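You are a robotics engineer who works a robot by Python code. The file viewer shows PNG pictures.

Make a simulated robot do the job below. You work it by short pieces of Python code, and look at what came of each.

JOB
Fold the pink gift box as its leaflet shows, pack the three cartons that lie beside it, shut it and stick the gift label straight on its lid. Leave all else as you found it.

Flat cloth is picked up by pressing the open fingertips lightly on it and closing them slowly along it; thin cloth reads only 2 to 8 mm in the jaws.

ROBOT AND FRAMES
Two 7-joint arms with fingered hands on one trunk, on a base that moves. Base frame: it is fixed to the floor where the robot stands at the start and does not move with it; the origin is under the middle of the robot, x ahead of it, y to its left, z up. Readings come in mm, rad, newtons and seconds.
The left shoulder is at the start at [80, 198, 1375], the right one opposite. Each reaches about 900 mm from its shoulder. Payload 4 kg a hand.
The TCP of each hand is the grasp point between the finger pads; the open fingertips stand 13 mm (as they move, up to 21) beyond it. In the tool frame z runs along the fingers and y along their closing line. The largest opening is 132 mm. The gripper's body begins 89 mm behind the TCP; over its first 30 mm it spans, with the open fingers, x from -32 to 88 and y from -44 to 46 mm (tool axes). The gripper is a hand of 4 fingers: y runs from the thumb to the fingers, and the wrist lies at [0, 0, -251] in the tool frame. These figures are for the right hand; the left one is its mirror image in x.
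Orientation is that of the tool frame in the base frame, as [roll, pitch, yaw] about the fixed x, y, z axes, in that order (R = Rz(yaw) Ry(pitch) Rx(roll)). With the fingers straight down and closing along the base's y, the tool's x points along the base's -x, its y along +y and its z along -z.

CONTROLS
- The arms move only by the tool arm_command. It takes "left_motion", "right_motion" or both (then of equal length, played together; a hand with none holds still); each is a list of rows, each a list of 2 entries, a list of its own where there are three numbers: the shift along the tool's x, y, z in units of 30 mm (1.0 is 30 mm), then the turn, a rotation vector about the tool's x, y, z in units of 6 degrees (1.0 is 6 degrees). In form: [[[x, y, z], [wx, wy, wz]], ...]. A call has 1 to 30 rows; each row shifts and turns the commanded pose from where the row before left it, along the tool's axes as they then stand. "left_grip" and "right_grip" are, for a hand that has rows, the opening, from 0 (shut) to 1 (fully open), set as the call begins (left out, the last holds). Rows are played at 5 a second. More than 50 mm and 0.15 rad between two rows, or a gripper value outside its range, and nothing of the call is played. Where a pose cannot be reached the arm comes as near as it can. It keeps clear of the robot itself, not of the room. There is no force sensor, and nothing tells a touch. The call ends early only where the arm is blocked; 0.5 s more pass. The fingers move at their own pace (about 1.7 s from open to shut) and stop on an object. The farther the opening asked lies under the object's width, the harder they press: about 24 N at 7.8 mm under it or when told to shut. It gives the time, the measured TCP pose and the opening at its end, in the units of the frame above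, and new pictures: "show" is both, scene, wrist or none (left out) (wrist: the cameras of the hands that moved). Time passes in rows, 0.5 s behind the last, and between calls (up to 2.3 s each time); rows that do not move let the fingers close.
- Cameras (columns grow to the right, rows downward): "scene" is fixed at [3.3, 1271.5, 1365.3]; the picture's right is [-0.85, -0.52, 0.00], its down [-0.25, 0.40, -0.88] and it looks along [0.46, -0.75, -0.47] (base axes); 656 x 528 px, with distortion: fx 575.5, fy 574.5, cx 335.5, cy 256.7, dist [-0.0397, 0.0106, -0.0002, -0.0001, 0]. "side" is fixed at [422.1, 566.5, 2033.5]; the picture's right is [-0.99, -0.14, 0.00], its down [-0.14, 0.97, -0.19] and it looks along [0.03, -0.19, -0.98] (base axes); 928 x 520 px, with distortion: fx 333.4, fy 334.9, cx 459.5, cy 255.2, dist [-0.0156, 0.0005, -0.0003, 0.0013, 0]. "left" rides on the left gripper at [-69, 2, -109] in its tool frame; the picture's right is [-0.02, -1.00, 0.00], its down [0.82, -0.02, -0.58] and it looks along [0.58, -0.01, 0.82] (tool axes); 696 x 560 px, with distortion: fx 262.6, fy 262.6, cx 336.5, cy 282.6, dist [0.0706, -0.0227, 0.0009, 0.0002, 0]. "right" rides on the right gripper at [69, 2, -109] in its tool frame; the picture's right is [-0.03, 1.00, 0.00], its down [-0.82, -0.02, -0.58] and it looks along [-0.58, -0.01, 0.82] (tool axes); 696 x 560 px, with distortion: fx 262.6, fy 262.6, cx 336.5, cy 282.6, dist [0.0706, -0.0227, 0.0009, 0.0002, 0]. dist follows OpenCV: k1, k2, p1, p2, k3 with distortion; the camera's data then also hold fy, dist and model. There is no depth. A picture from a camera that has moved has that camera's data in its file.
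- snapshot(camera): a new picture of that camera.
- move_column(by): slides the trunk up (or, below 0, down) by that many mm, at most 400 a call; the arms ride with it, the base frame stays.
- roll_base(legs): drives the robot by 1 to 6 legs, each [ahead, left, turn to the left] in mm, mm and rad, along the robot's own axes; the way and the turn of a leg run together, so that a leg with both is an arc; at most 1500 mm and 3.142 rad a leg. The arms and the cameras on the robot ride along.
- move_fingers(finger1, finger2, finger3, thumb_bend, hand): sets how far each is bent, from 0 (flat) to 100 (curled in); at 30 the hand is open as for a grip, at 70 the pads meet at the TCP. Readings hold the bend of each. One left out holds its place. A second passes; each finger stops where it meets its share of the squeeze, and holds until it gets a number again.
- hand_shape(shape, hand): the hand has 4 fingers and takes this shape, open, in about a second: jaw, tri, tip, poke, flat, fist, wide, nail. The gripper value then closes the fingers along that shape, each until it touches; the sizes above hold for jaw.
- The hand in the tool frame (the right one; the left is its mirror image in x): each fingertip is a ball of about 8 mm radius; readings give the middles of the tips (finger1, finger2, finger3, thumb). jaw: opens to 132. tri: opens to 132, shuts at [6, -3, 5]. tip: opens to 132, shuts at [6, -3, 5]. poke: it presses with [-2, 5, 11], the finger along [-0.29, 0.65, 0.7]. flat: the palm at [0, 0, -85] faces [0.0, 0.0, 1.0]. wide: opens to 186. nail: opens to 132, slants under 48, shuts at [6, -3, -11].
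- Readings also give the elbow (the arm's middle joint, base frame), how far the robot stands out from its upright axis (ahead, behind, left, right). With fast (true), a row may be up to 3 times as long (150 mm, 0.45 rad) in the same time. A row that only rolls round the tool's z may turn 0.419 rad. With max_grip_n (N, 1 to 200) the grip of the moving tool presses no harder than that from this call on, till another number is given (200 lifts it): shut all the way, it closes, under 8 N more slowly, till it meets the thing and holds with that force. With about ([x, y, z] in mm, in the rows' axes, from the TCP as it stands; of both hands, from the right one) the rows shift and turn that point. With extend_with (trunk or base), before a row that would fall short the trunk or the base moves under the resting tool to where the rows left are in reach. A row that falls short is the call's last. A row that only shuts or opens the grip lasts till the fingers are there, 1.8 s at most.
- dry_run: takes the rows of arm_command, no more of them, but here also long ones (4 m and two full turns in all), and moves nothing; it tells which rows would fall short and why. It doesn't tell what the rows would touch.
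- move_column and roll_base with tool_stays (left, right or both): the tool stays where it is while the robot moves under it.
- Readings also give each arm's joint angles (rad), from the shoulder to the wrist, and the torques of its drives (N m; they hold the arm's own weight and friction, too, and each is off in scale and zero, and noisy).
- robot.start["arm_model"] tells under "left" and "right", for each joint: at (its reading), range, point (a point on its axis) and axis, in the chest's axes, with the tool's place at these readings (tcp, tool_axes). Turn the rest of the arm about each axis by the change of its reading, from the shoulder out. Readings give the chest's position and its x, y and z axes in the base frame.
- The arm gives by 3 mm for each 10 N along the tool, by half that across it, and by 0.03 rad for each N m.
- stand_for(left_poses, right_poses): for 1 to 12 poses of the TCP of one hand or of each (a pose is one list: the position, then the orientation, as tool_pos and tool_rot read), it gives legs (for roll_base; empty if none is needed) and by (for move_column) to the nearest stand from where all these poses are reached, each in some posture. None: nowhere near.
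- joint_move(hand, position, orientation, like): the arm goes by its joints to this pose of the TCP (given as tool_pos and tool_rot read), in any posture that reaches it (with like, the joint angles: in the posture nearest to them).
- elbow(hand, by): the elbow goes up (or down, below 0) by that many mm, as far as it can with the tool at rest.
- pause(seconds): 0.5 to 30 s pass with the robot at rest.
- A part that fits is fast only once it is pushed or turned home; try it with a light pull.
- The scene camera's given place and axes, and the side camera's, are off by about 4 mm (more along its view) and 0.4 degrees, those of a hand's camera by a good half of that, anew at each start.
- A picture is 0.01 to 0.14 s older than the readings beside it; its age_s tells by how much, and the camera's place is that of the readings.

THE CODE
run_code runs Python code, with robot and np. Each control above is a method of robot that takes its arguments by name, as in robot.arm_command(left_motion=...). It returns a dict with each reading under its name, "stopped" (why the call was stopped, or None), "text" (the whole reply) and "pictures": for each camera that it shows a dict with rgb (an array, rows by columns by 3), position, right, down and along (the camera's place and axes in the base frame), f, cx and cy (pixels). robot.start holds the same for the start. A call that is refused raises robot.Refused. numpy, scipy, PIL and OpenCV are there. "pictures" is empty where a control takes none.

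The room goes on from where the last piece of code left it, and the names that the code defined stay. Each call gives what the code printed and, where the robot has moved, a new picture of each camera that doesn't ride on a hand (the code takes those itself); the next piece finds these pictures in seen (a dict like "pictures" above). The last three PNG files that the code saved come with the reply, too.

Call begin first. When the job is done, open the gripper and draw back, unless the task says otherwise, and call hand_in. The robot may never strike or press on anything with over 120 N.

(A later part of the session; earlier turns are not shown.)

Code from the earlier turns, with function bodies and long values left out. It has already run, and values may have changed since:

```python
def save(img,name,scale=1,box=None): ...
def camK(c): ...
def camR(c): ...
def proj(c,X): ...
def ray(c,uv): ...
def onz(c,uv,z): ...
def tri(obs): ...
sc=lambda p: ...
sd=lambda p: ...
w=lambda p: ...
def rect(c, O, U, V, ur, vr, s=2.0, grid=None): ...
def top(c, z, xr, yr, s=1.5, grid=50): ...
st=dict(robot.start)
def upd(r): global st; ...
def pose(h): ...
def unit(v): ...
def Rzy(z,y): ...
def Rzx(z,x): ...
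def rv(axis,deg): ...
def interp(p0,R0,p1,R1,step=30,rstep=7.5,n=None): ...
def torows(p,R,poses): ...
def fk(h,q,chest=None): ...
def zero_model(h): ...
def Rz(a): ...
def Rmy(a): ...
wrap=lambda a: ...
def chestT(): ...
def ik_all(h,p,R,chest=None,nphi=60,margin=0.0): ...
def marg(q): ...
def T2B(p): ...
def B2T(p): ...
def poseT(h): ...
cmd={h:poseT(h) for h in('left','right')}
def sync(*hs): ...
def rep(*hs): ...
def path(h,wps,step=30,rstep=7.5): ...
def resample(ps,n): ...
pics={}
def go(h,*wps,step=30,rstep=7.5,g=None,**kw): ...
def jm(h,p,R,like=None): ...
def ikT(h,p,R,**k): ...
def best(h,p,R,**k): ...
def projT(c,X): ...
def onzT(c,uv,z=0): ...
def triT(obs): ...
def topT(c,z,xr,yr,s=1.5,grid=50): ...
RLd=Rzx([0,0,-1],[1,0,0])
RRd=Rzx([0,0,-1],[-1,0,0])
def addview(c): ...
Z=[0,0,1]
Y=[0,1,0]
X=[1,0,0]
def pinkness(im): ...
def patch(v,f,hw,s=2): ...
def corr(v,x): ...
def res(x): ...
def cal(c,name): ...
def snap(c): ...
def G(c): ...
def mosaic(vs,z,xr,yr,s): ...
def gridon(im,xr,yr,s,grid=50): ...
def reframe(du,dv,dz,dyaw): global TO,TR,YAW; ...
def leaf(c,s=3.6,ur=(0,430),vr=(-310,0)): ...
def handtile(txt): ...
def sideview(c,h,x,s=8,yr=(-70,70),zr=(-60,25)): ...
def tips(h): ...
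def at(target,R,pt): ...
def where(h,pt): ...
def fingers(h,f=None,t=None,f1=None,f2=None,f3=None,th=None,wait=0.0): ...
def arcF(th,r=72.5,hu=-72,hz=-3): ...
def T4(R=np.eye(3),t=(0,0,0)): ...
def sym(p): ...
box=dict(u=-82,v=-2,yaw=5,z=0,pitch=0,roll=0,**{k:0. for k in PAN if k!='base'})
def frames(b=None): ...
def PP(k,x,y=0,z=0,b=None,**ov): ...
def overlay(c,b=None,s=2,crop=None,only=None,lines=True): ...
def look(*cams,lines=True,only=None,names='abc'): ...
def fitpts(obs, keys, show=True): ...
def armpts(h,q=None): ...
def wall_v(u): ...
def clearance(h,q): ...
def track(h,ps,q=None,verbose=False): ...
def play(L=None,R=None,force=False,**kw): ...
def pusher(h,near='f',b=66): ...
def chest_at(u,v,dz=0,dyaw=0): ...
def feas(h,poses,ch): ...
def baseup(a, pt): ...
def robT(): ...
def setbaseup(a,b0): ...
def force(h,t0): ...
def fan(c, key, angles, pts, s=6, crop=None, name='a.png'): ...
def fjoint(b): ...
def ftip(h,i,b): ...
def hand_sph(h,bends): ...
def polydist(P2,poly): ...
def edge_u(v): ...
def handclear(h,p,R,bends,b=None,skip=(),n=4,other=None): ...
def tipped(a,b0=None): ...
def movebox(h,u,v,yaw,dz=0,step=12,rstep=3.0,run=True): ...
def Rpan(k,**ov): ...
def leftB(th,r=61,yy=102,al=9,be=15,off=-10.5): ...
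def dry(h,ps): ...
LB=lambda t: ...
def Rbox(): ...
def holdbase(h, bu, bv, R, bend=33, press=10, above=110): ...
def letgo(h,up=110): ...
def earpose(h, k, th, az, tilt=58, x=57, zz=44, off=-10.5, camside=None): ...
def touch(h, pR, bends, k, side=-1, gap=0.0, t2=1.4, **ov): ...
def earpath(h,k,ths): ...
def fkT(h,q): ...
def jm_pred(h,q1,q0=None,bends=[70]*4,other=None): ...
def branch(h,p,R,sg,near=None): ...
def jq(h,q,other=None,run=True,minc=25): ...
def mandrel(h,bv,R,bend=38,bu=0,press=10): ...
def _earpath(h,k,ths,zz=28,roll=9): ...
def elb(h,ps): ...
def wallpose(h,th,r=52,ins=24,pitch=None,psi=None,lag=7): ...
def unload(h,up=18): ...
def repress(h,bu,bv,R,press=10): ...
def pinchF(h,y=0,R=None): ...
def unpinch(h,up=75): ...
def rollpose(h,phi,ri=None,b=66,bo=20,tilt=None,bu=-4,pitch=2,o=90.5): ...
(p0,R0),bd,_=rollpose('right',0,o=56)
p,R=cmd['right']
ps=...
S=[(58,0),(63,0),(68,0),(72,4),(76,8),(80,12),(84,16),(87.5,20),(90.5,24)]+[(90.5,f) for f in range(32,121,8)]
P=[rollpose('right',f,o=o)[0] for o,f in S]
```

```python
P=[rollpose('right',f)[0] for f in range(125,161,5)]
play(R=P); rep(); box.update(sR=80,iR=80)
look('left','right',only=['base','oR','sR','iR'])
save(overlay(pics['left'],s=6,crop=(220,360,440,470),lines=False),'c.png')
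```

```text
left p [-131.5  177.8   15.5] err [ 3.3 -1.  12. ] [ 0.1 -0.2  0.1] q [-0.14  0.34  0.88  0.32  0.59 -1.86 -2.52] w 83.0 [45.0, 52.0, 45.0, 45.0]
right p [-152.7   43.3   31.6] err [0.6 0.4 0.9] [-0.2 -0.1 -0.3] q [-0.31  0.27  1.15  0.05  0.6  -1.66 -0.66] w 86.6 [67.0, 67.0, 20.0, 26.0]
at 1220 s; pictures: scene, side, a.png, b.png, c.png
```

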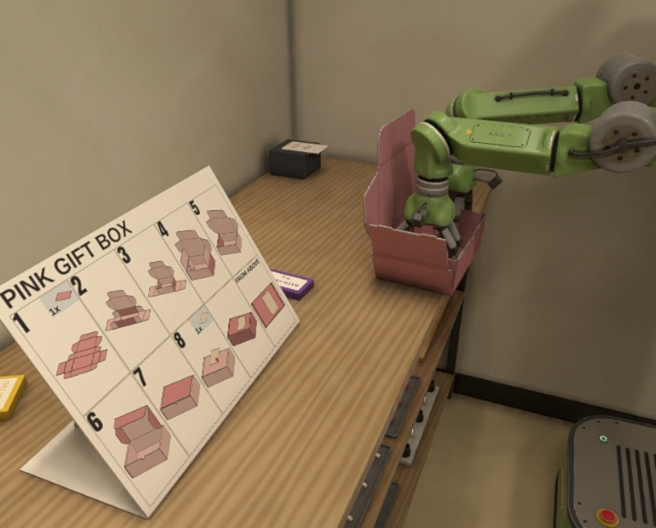

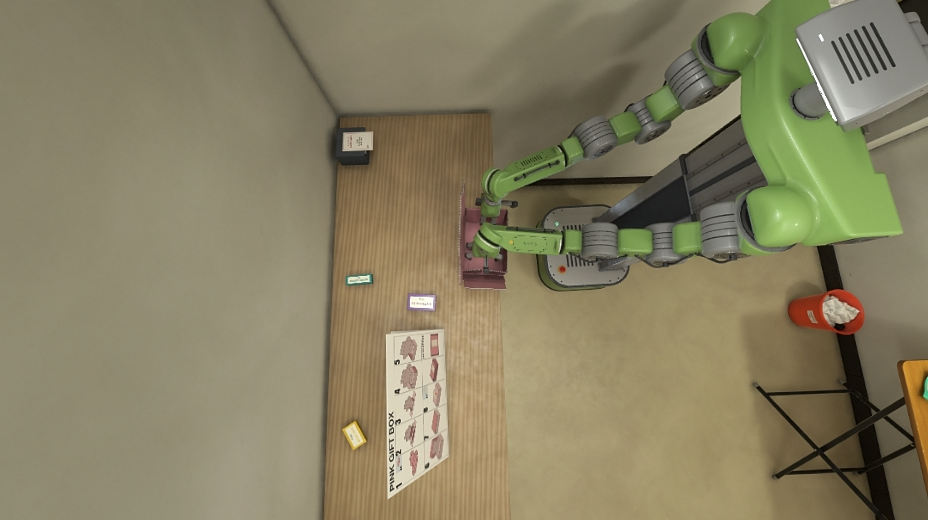

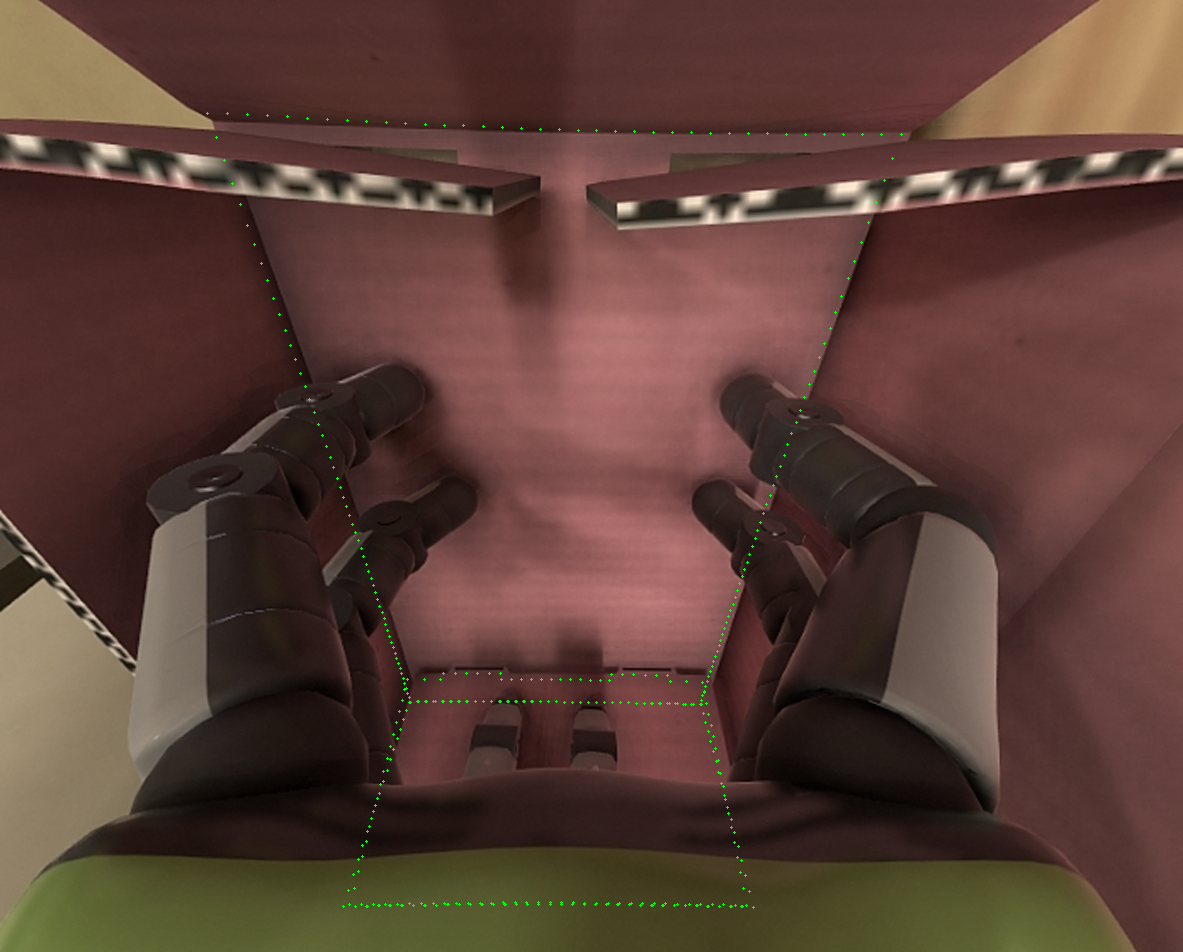

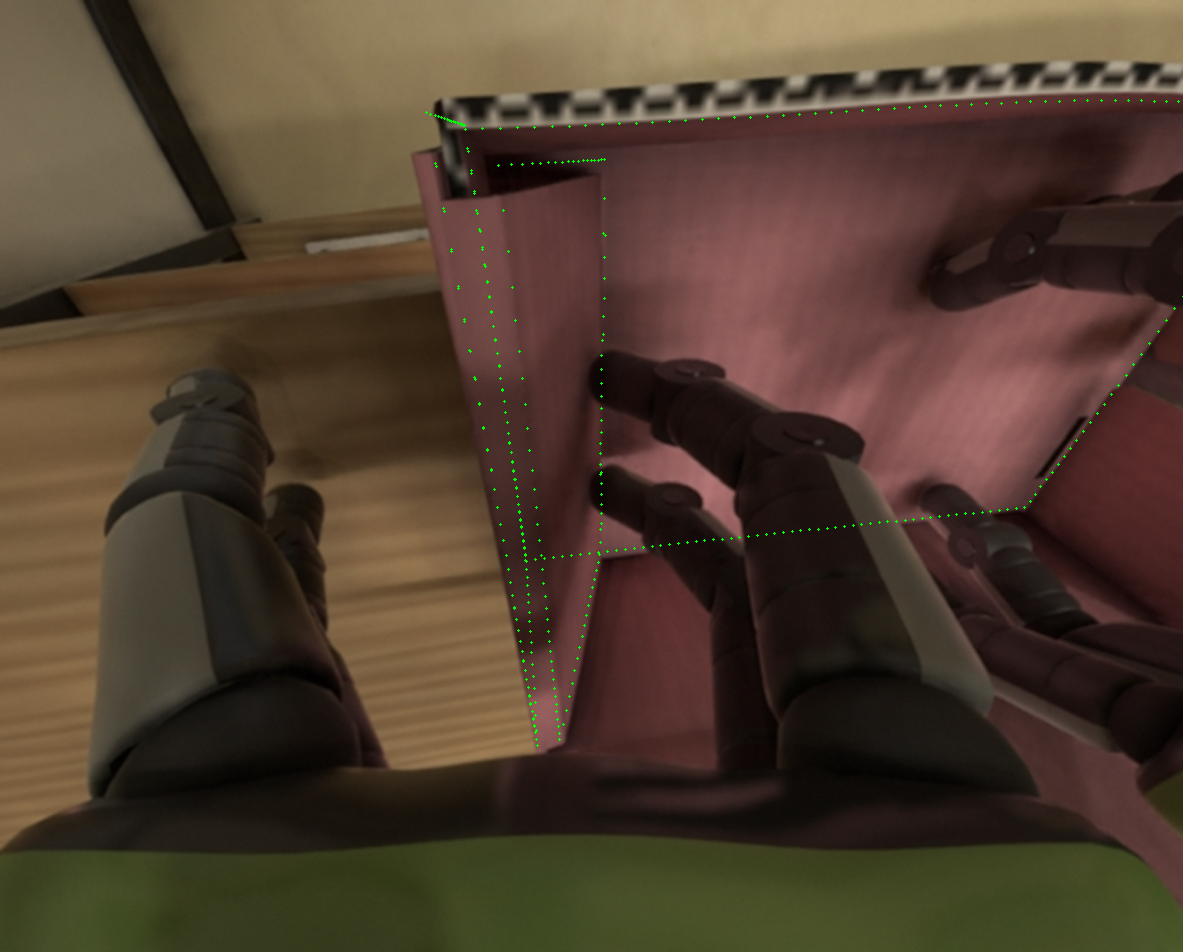

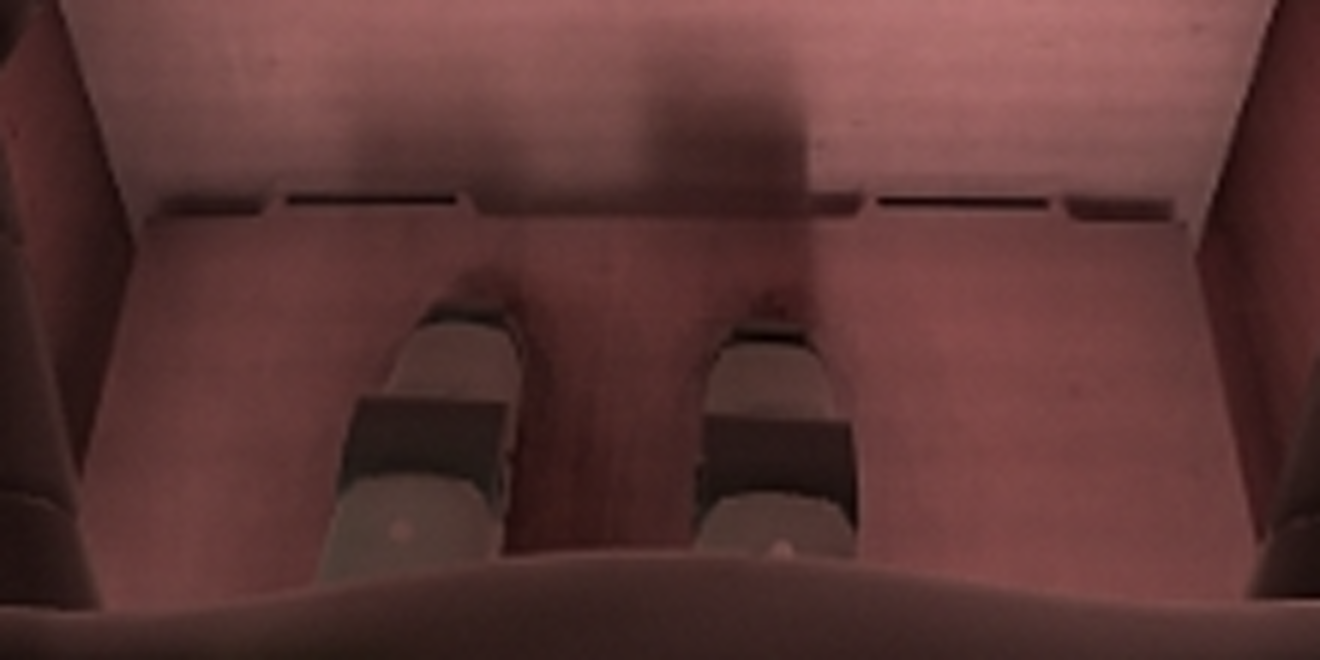

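```python
ims=[]
for fs in ([163,166,169],[172,175],[178,181]):
    play(R=[rollpose('right',f)[0] for f in fs]); rep('right')
    ims.append(overlay(snap('left'),s=5,crop=(220,370,440,450),lines=False))
rep('left')
box.update(sR=90,iR=90)
save(np.vstack(ims),'c.png')
look('right',only=['base','oR','sR','iR'])
```

```text
right p [-152.9   38.3   29.1] err [1.2 3.2 2. ] [ 0.3 -0.1 -0.1] q [-0.31  0.27  1.15  0.05  0.59 -1.66 -0.66] w 89.3 [65.0, 64.0, 20.0, 30.0]
right p [-152.2   34.7   27.9] err [2.5 5.1 2.4] [ 0.7 -0.2 -0.1] q [-0.3   0.26  1.16  0.05  0.59 -1.66 -0.67] w 91.6 [64.0, 64.0, 20.0, 24.0]
right p [-152.7   31.2   30.3] err [2.5 7.2 6. ] [ 0.9 -0.4 -0. ] q [-0.3   0.25  1.17  0.05  0.58 -1.67 -0.67] w 94.3 [61.0, 61.0, 20.0, 31.0]
left p [-131.8  177.8   15.5] err [ 3. -1. 12.] [-0.  -0.1  0. ] q [-0.14  0.34  0.87  0.32  0.59 -1.85 -2.52] w 82.8 [46.0, 52.0, 45.0, 45.0]
at 1223 s; pictures: scene, side, c.png, a.png
```

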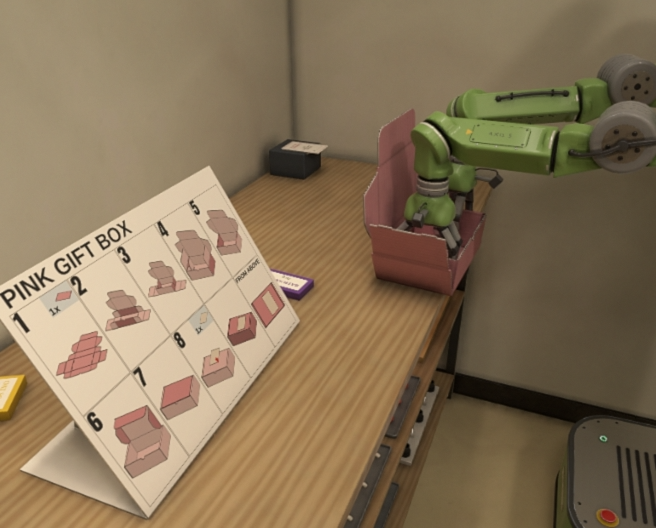

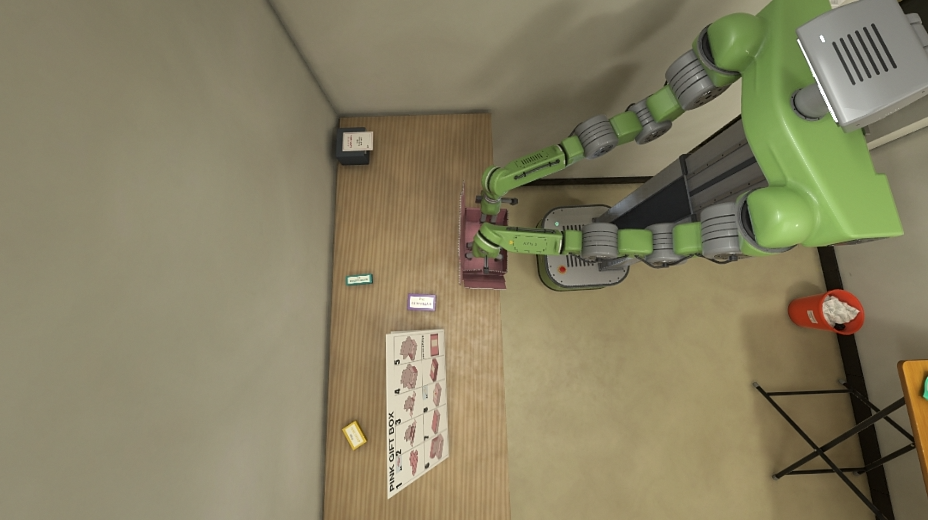

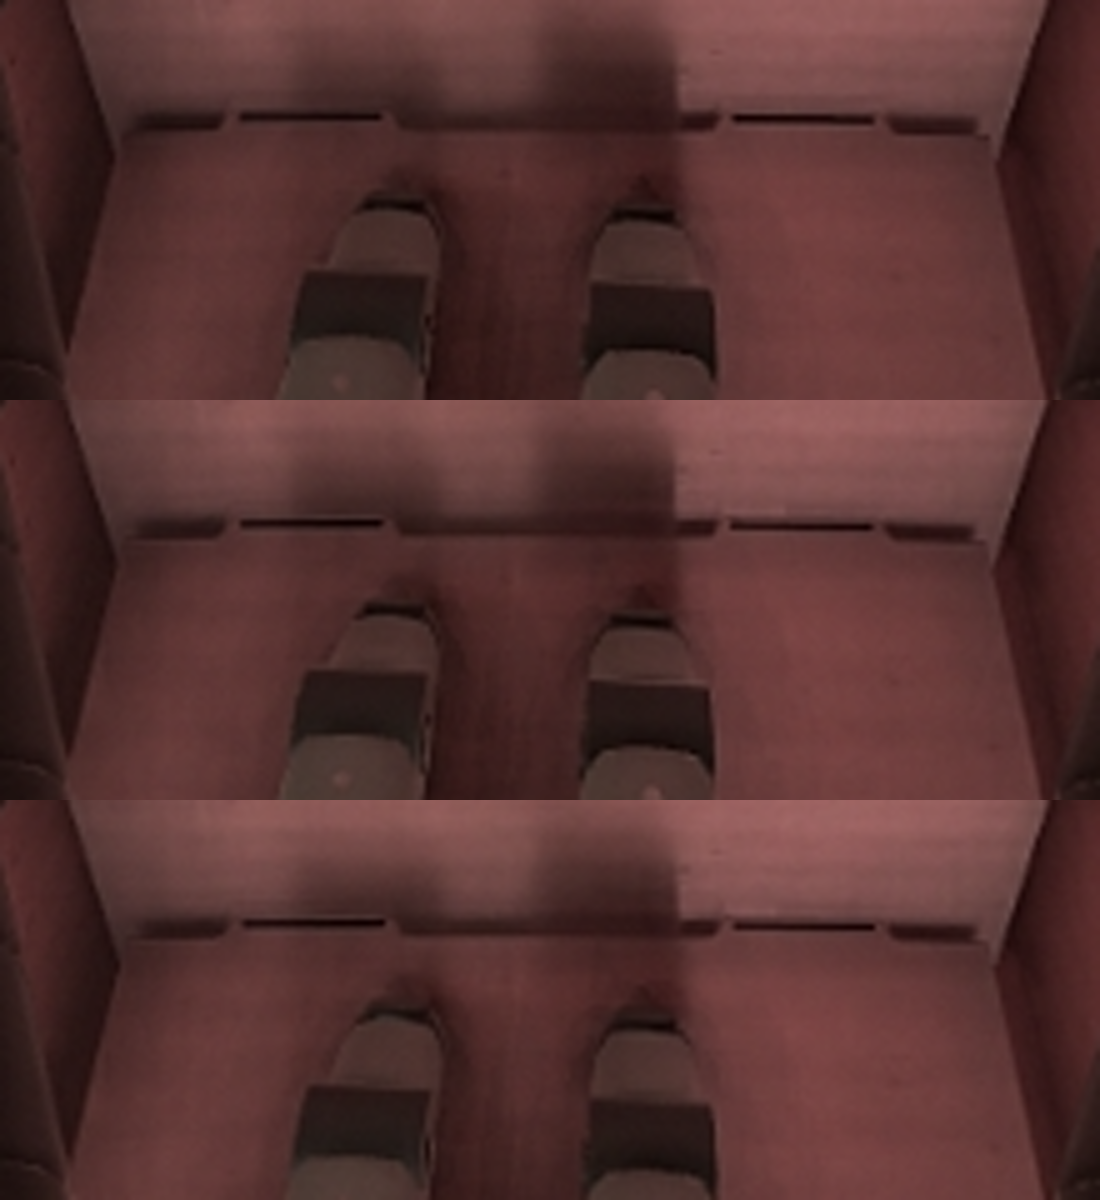

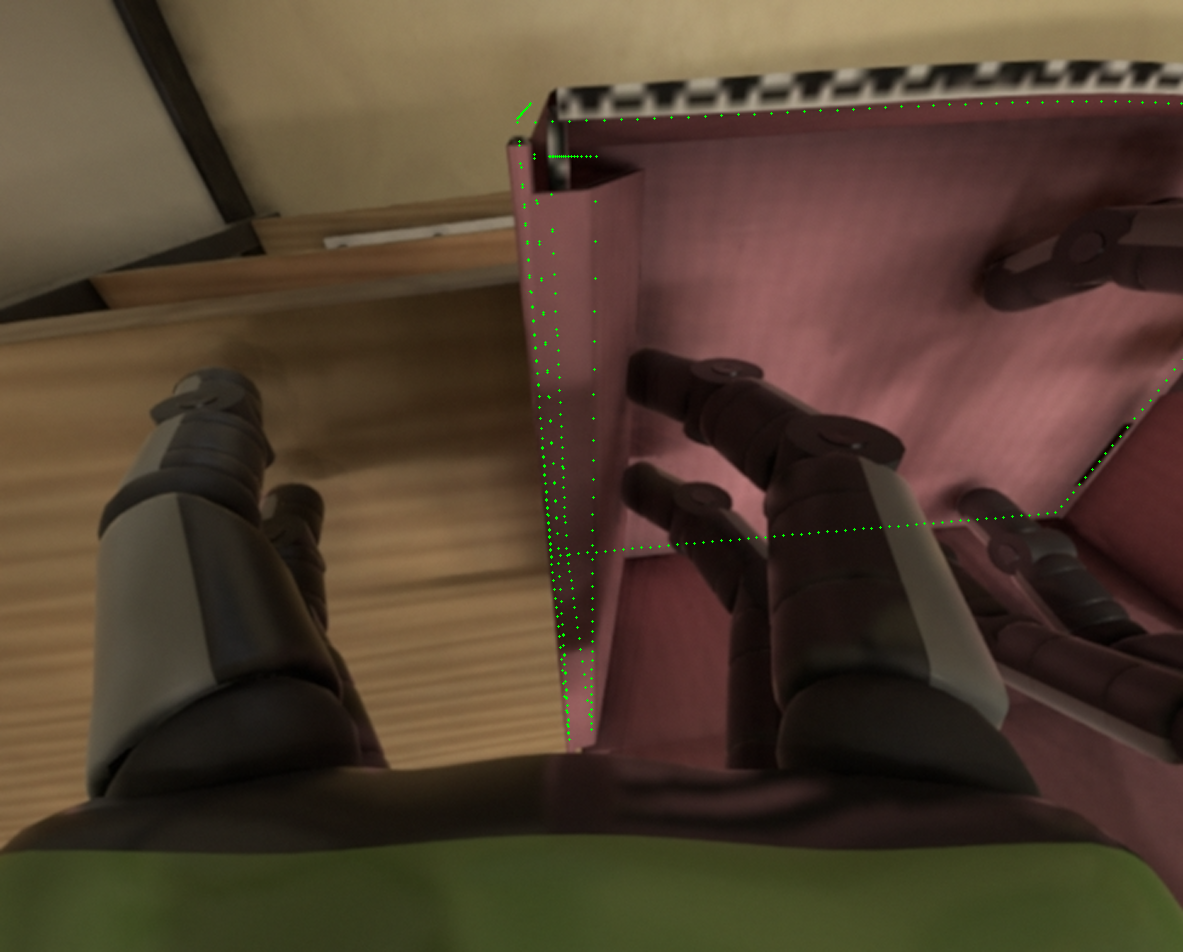

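```python
ims=[]
for dz in (4,4,4):
    p,R=cmd['right']; go('right',(p+[0,0,dz],R),step=2); rep('right')
    ims.append(overlay(snap('left'),s=5,crop=(220,370,440,450),lines=False))
rep('left')
save(np.vstack(ims),'c.png')
look('right',only=['base','oR','sR','iR'])
```

```text
right p [-154.2   30.4   28.9] err [1.  6.4 0.6] [ 0.8 -0.3  0.1] q [-0.3   0.25  1.18  0.05  0.59 -1.68 -0.67] w 94.4 [61.0, 61.0, 20.0, 31.0]
right p [-153.3   28.9   32.3] err [ 2.   4.9 -0. ] [ 0.6 -0.1 -0. ] q [-0.3   0.24  1.18  0.05  0.59 -1.68 -0.67] w 94.4 [61.0, 61.0, 20.0, 31.0]
right p [-154.4   29.6   34.6] err [ 0.9  5.6 -1.7] [ 0.4 -0.2 -0. ] q [-0.3   0.24  1.2   0.05  0.59 -1.69 -0.66] w 93.5 [62.0, 62.0, 20.0, 31.0]
left p [-131.1  177.1   15.5] err [ 3.7 -1.7 12. ] [0. 0. 0.] q [-0.14  0.34  0.88  0.32  0.59 -1.86 -2.52] w 83.3 [45.0, 52.0, 45.0, 45.0]
at 1225 s; pictures: scene, side, c.png, a.png
```

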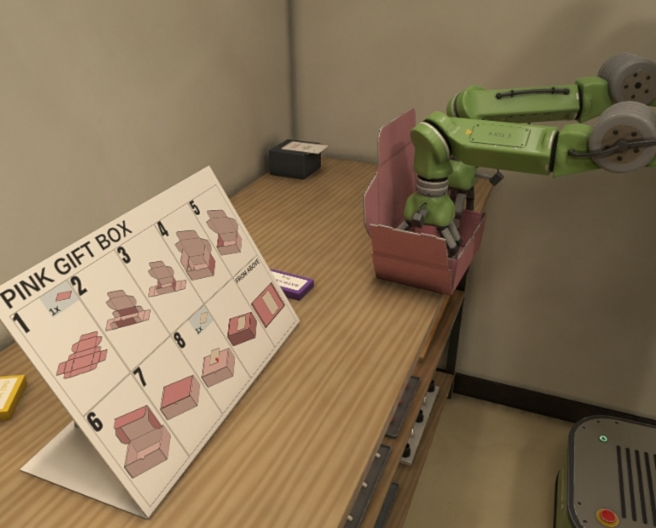

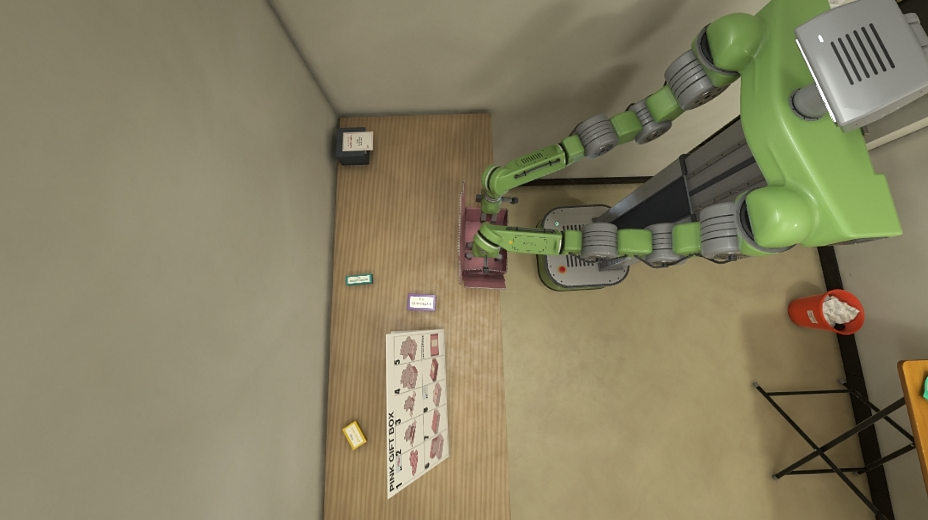

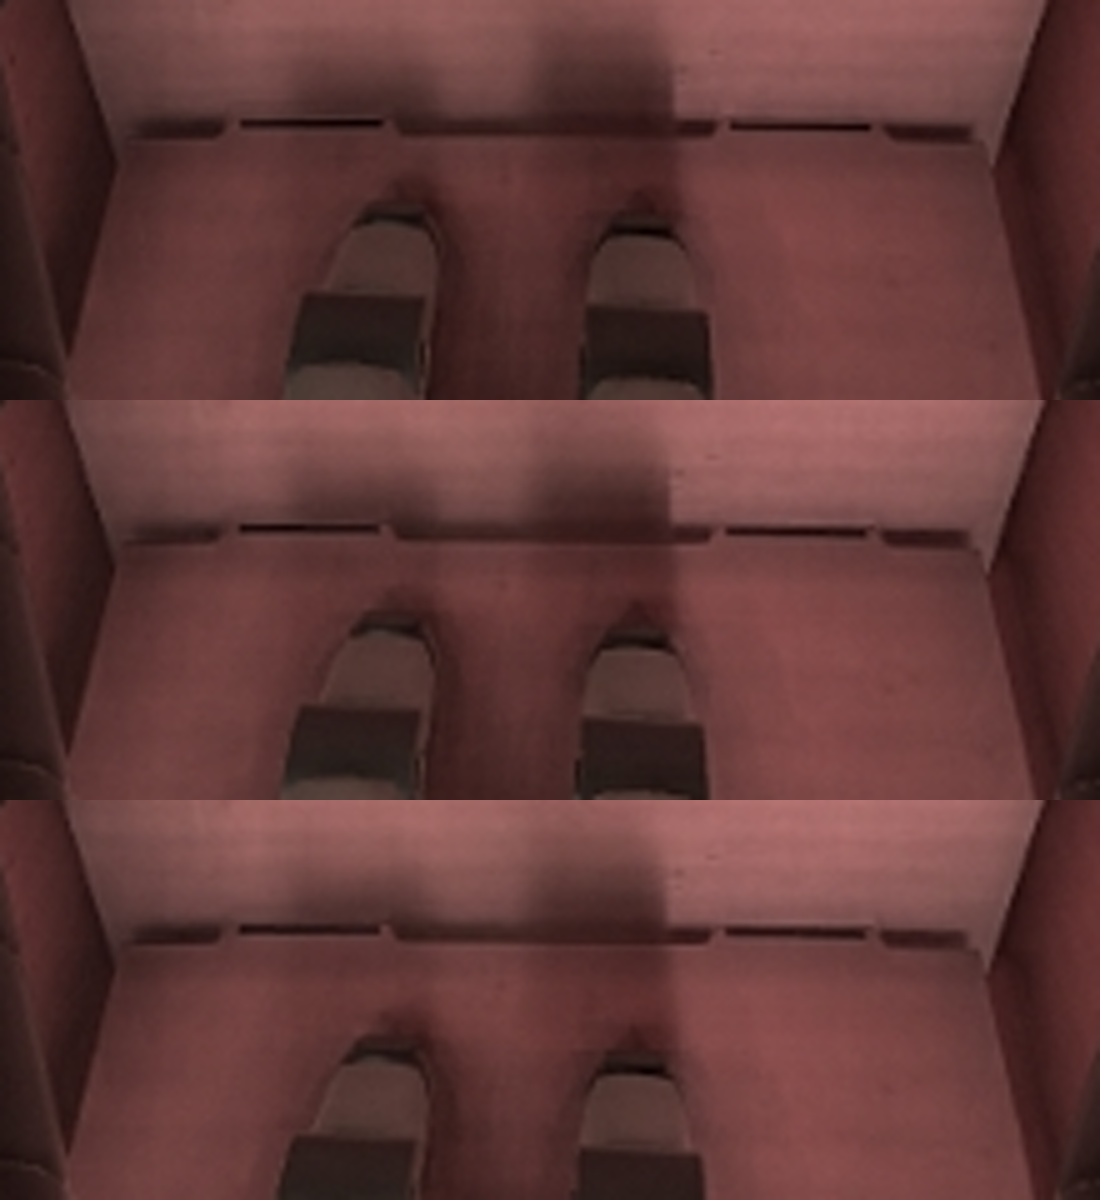

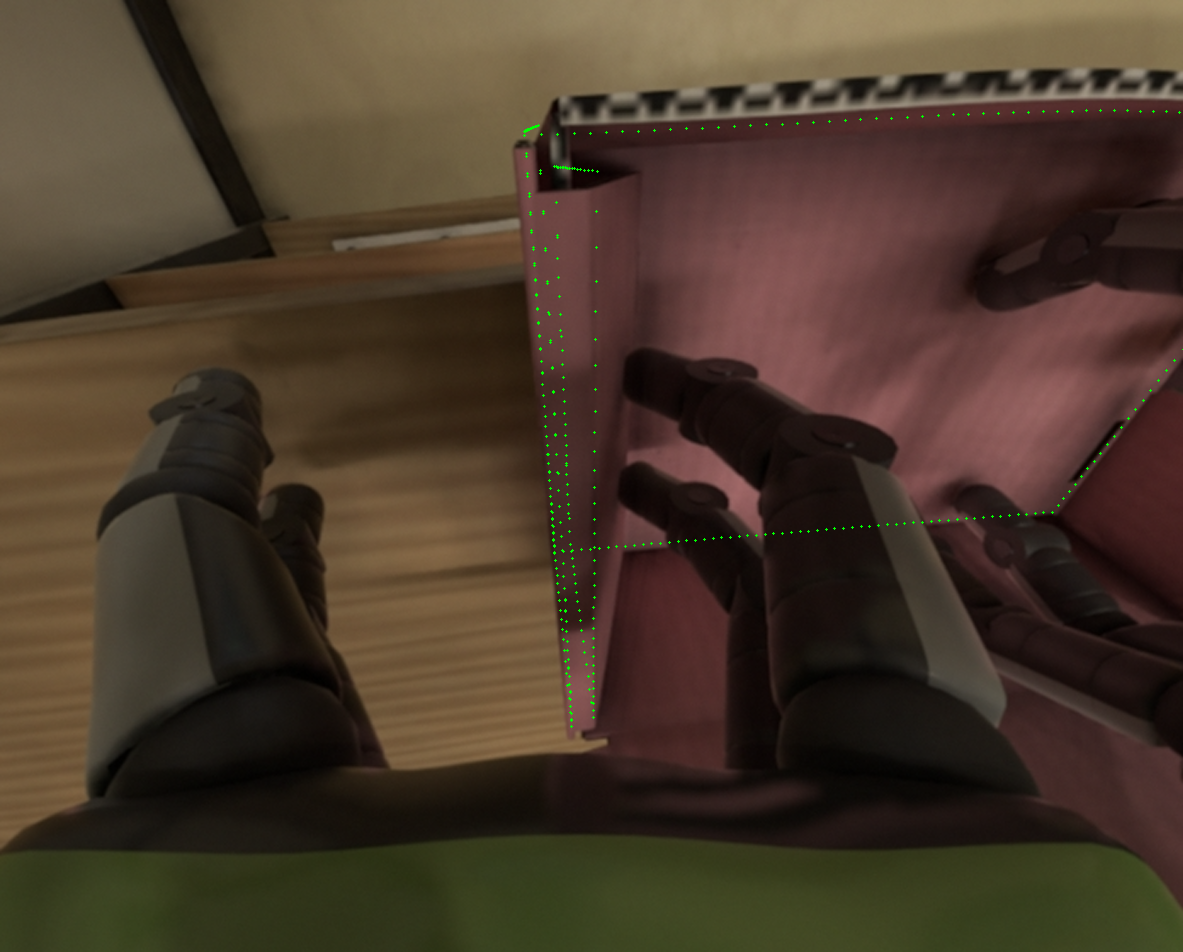

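```python
box['v']=137
fingers('right',57,None); 
Rv=Rbox()@RRd
go('right',(PP('base',-2,-110,18.5),Rv),step=3,rstep=1); rep('right')
ims=[overlay(snap('left'),s=5,crop=(220,370,440,450),lines=False)]
fingers('right',None,62,wait=0.6); rep('right')
ims.append(overlay(snap('left'),s=5,crop=(220,370,440,450),lines=False))
play(R=[cmd['right']]*5,rg=0); rep()
ims.append(overlay(snap('left'),s=5,crop=(220,370,440,450),lines=False))
save(np.vstack(ims),'c.png'); print(st['right_fingertips'])
look('right',only=['base','oR','sR','iR'])
```

```text
right p [-150.6   27.5   17.8] err [ 1.9 -0.3 -0.7] [ 0.1  0.1 -0.1] q [-0.33  0.39  1.01  0.02  0.52 -1.71 -0.61] w 102.0 [56.0, 55.0, 20.0, 29.0]
right p [-152.3   29.4   18.5] err [0.2 1.6 0. ] [ 0.1 -0.  -0. ] q [-0.33  0.4   1.01  0.02  0.52 -1.71 -0.61] w 34.7 [57.0, 57.0, 54.0, 63.0]
left p [-130.3  178.4   15.8] err [ 4.5 -0.4 12.3] [ 0.1 -0.2  0. ] q [-0.14  0.33  0.88  0.33  0.59 -1.86 -2.52] w 83.1 [45.0, 52.0, 45.0, 45.0]
right p [-151.9   24.5   13.7] err [ 0.5 -3.3 -4.8] [-0.5  0.3 -0.3] q [-0.33  0.39  1.    0.02  0.52 -1.71 -0.61] w 13.5 [69.0, 69.0, 71.0, 68.0]
[[18.0, 12.3, 1.9], [-18.2, 12.0, 2.5], [-18.3, -7.0, 3.5], [18.2, -6.8, 2.4]]
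at 1231 s; pictures: scene, side, c.png, a.png
```

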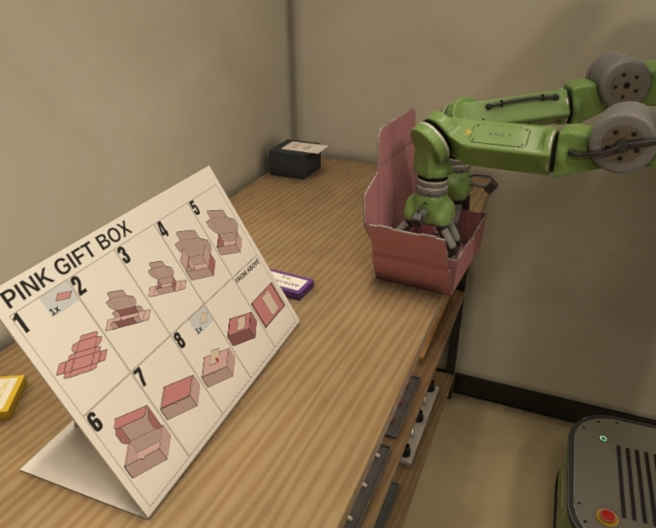

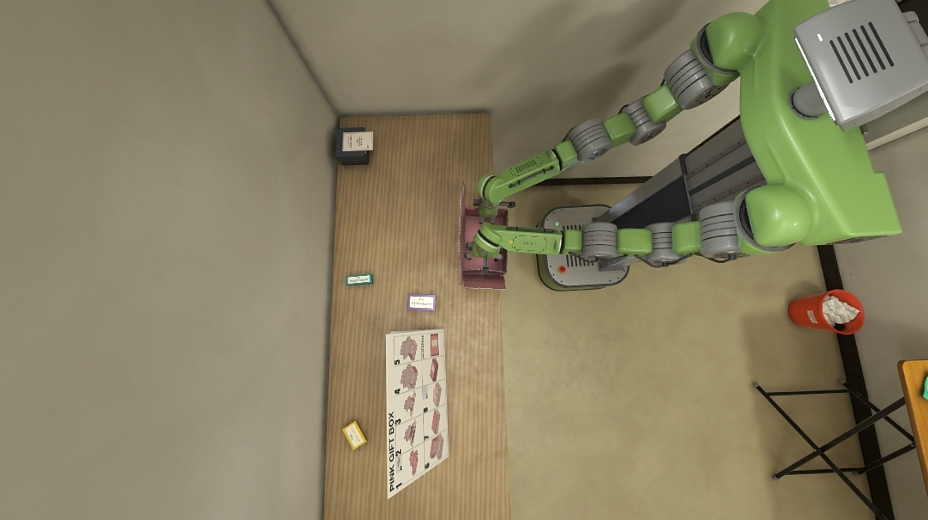

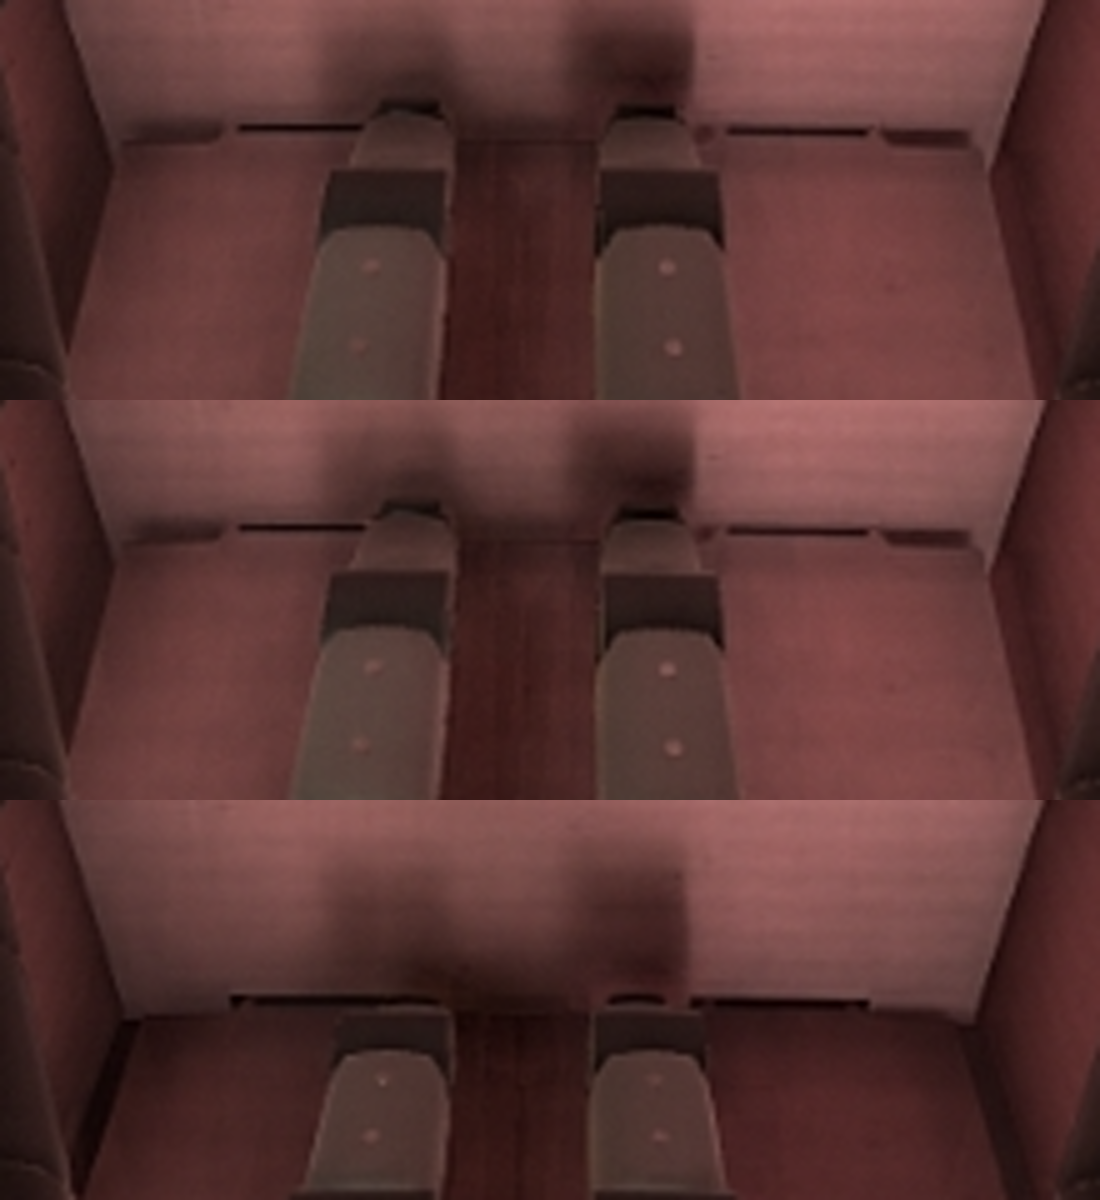

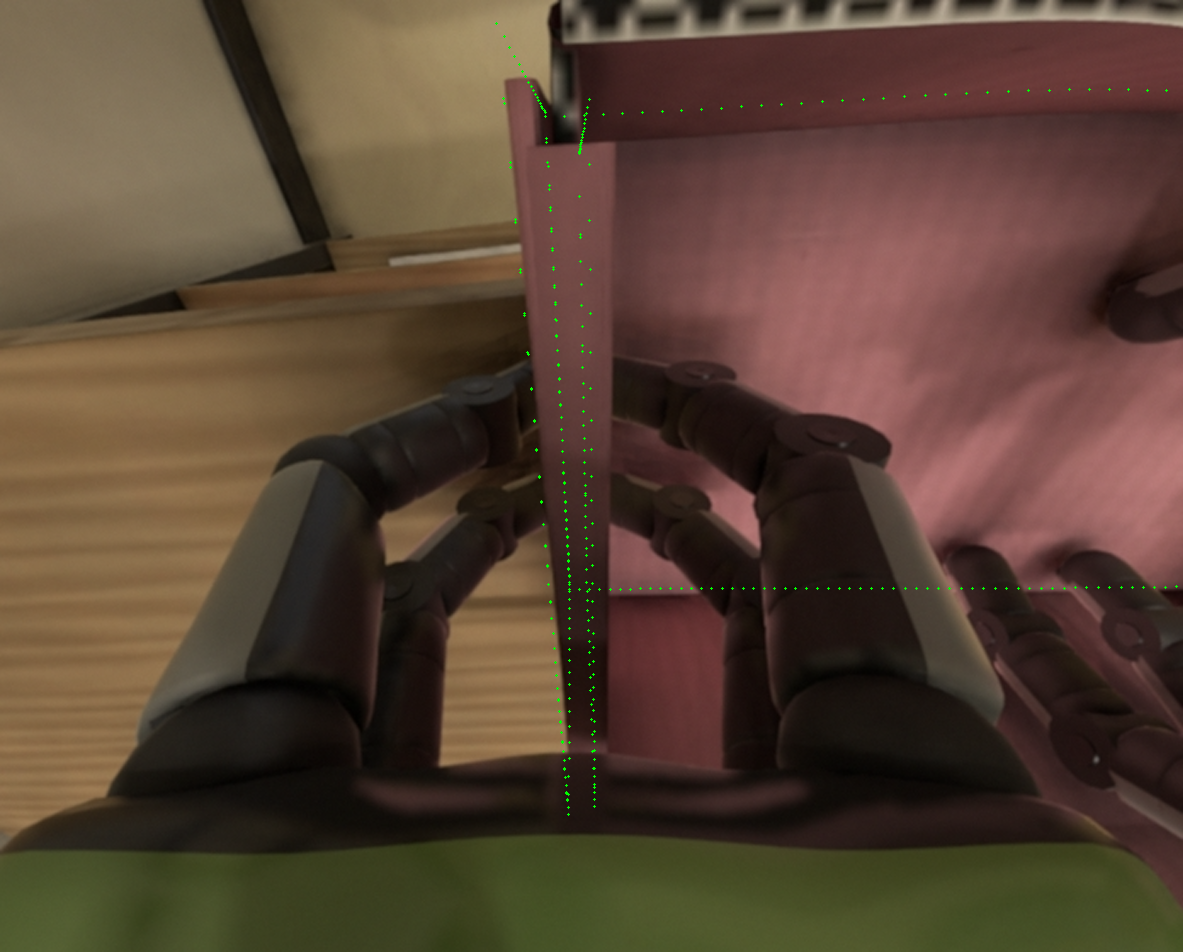

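```python
p,R=cmd['right']; go('right',(p+[0,-2,-8],R),step=2); rep('right')
ims=[overlay(snap('left'),s=5,crop=(220,370,440,450),lines=False)]
upd(robot.pause(seconds=15))
p,R=cmd['right']; go('right',(p+[0,0,3],R),step=2)
play(R=[cmd['right']]*5,rg=0.2); rep('right')
go('right',(p+[0,0,8],R),step=3)
ims.append(overlay(snap('left'),s=5,crop=(220,370,440,450),lines=False))
play(R=[cmd['right']]*5,rg=0.45); rep('right')
ims.append(overlay(snap('left'),s=5,crop=(220,370,440,450),lines=False))
save(np.vstack(ims),'c.png')
look('right',only=['base','oR','sR','iR'])
```

```text
right p [-151.5   24.4   14.1] err [ 0.9 -1.4  3.6] [-0.2 -0.1 -0.3] q [-0.33  0.4   0.99  0.03  0.51 -1.7  -0.61] w 12.2 [69.0, 69.0, 71.0, 68.0]
right p [-151.2   26.2   15.4] err [1.3 0.4 1.9] [-0.  -0.1 -0.1] q [-0.33  0.39  1.    0.03  0.52 -1.7  -0.62] w 26.5 [63.0, 62.0, 62.0, 62.0]
right p [-150.7   24.8   18. ] err [ 1.7 -1.  -0.5] [-0.1  0.  -0.1] q [-0.33  0.39  1.01  0.02  0.52 -1.71 -0.61] w 58.5 [52.0, 52.0, 52.0, 52.0]
at 1253 s; pictures: scene, side, c.png, a.png
```

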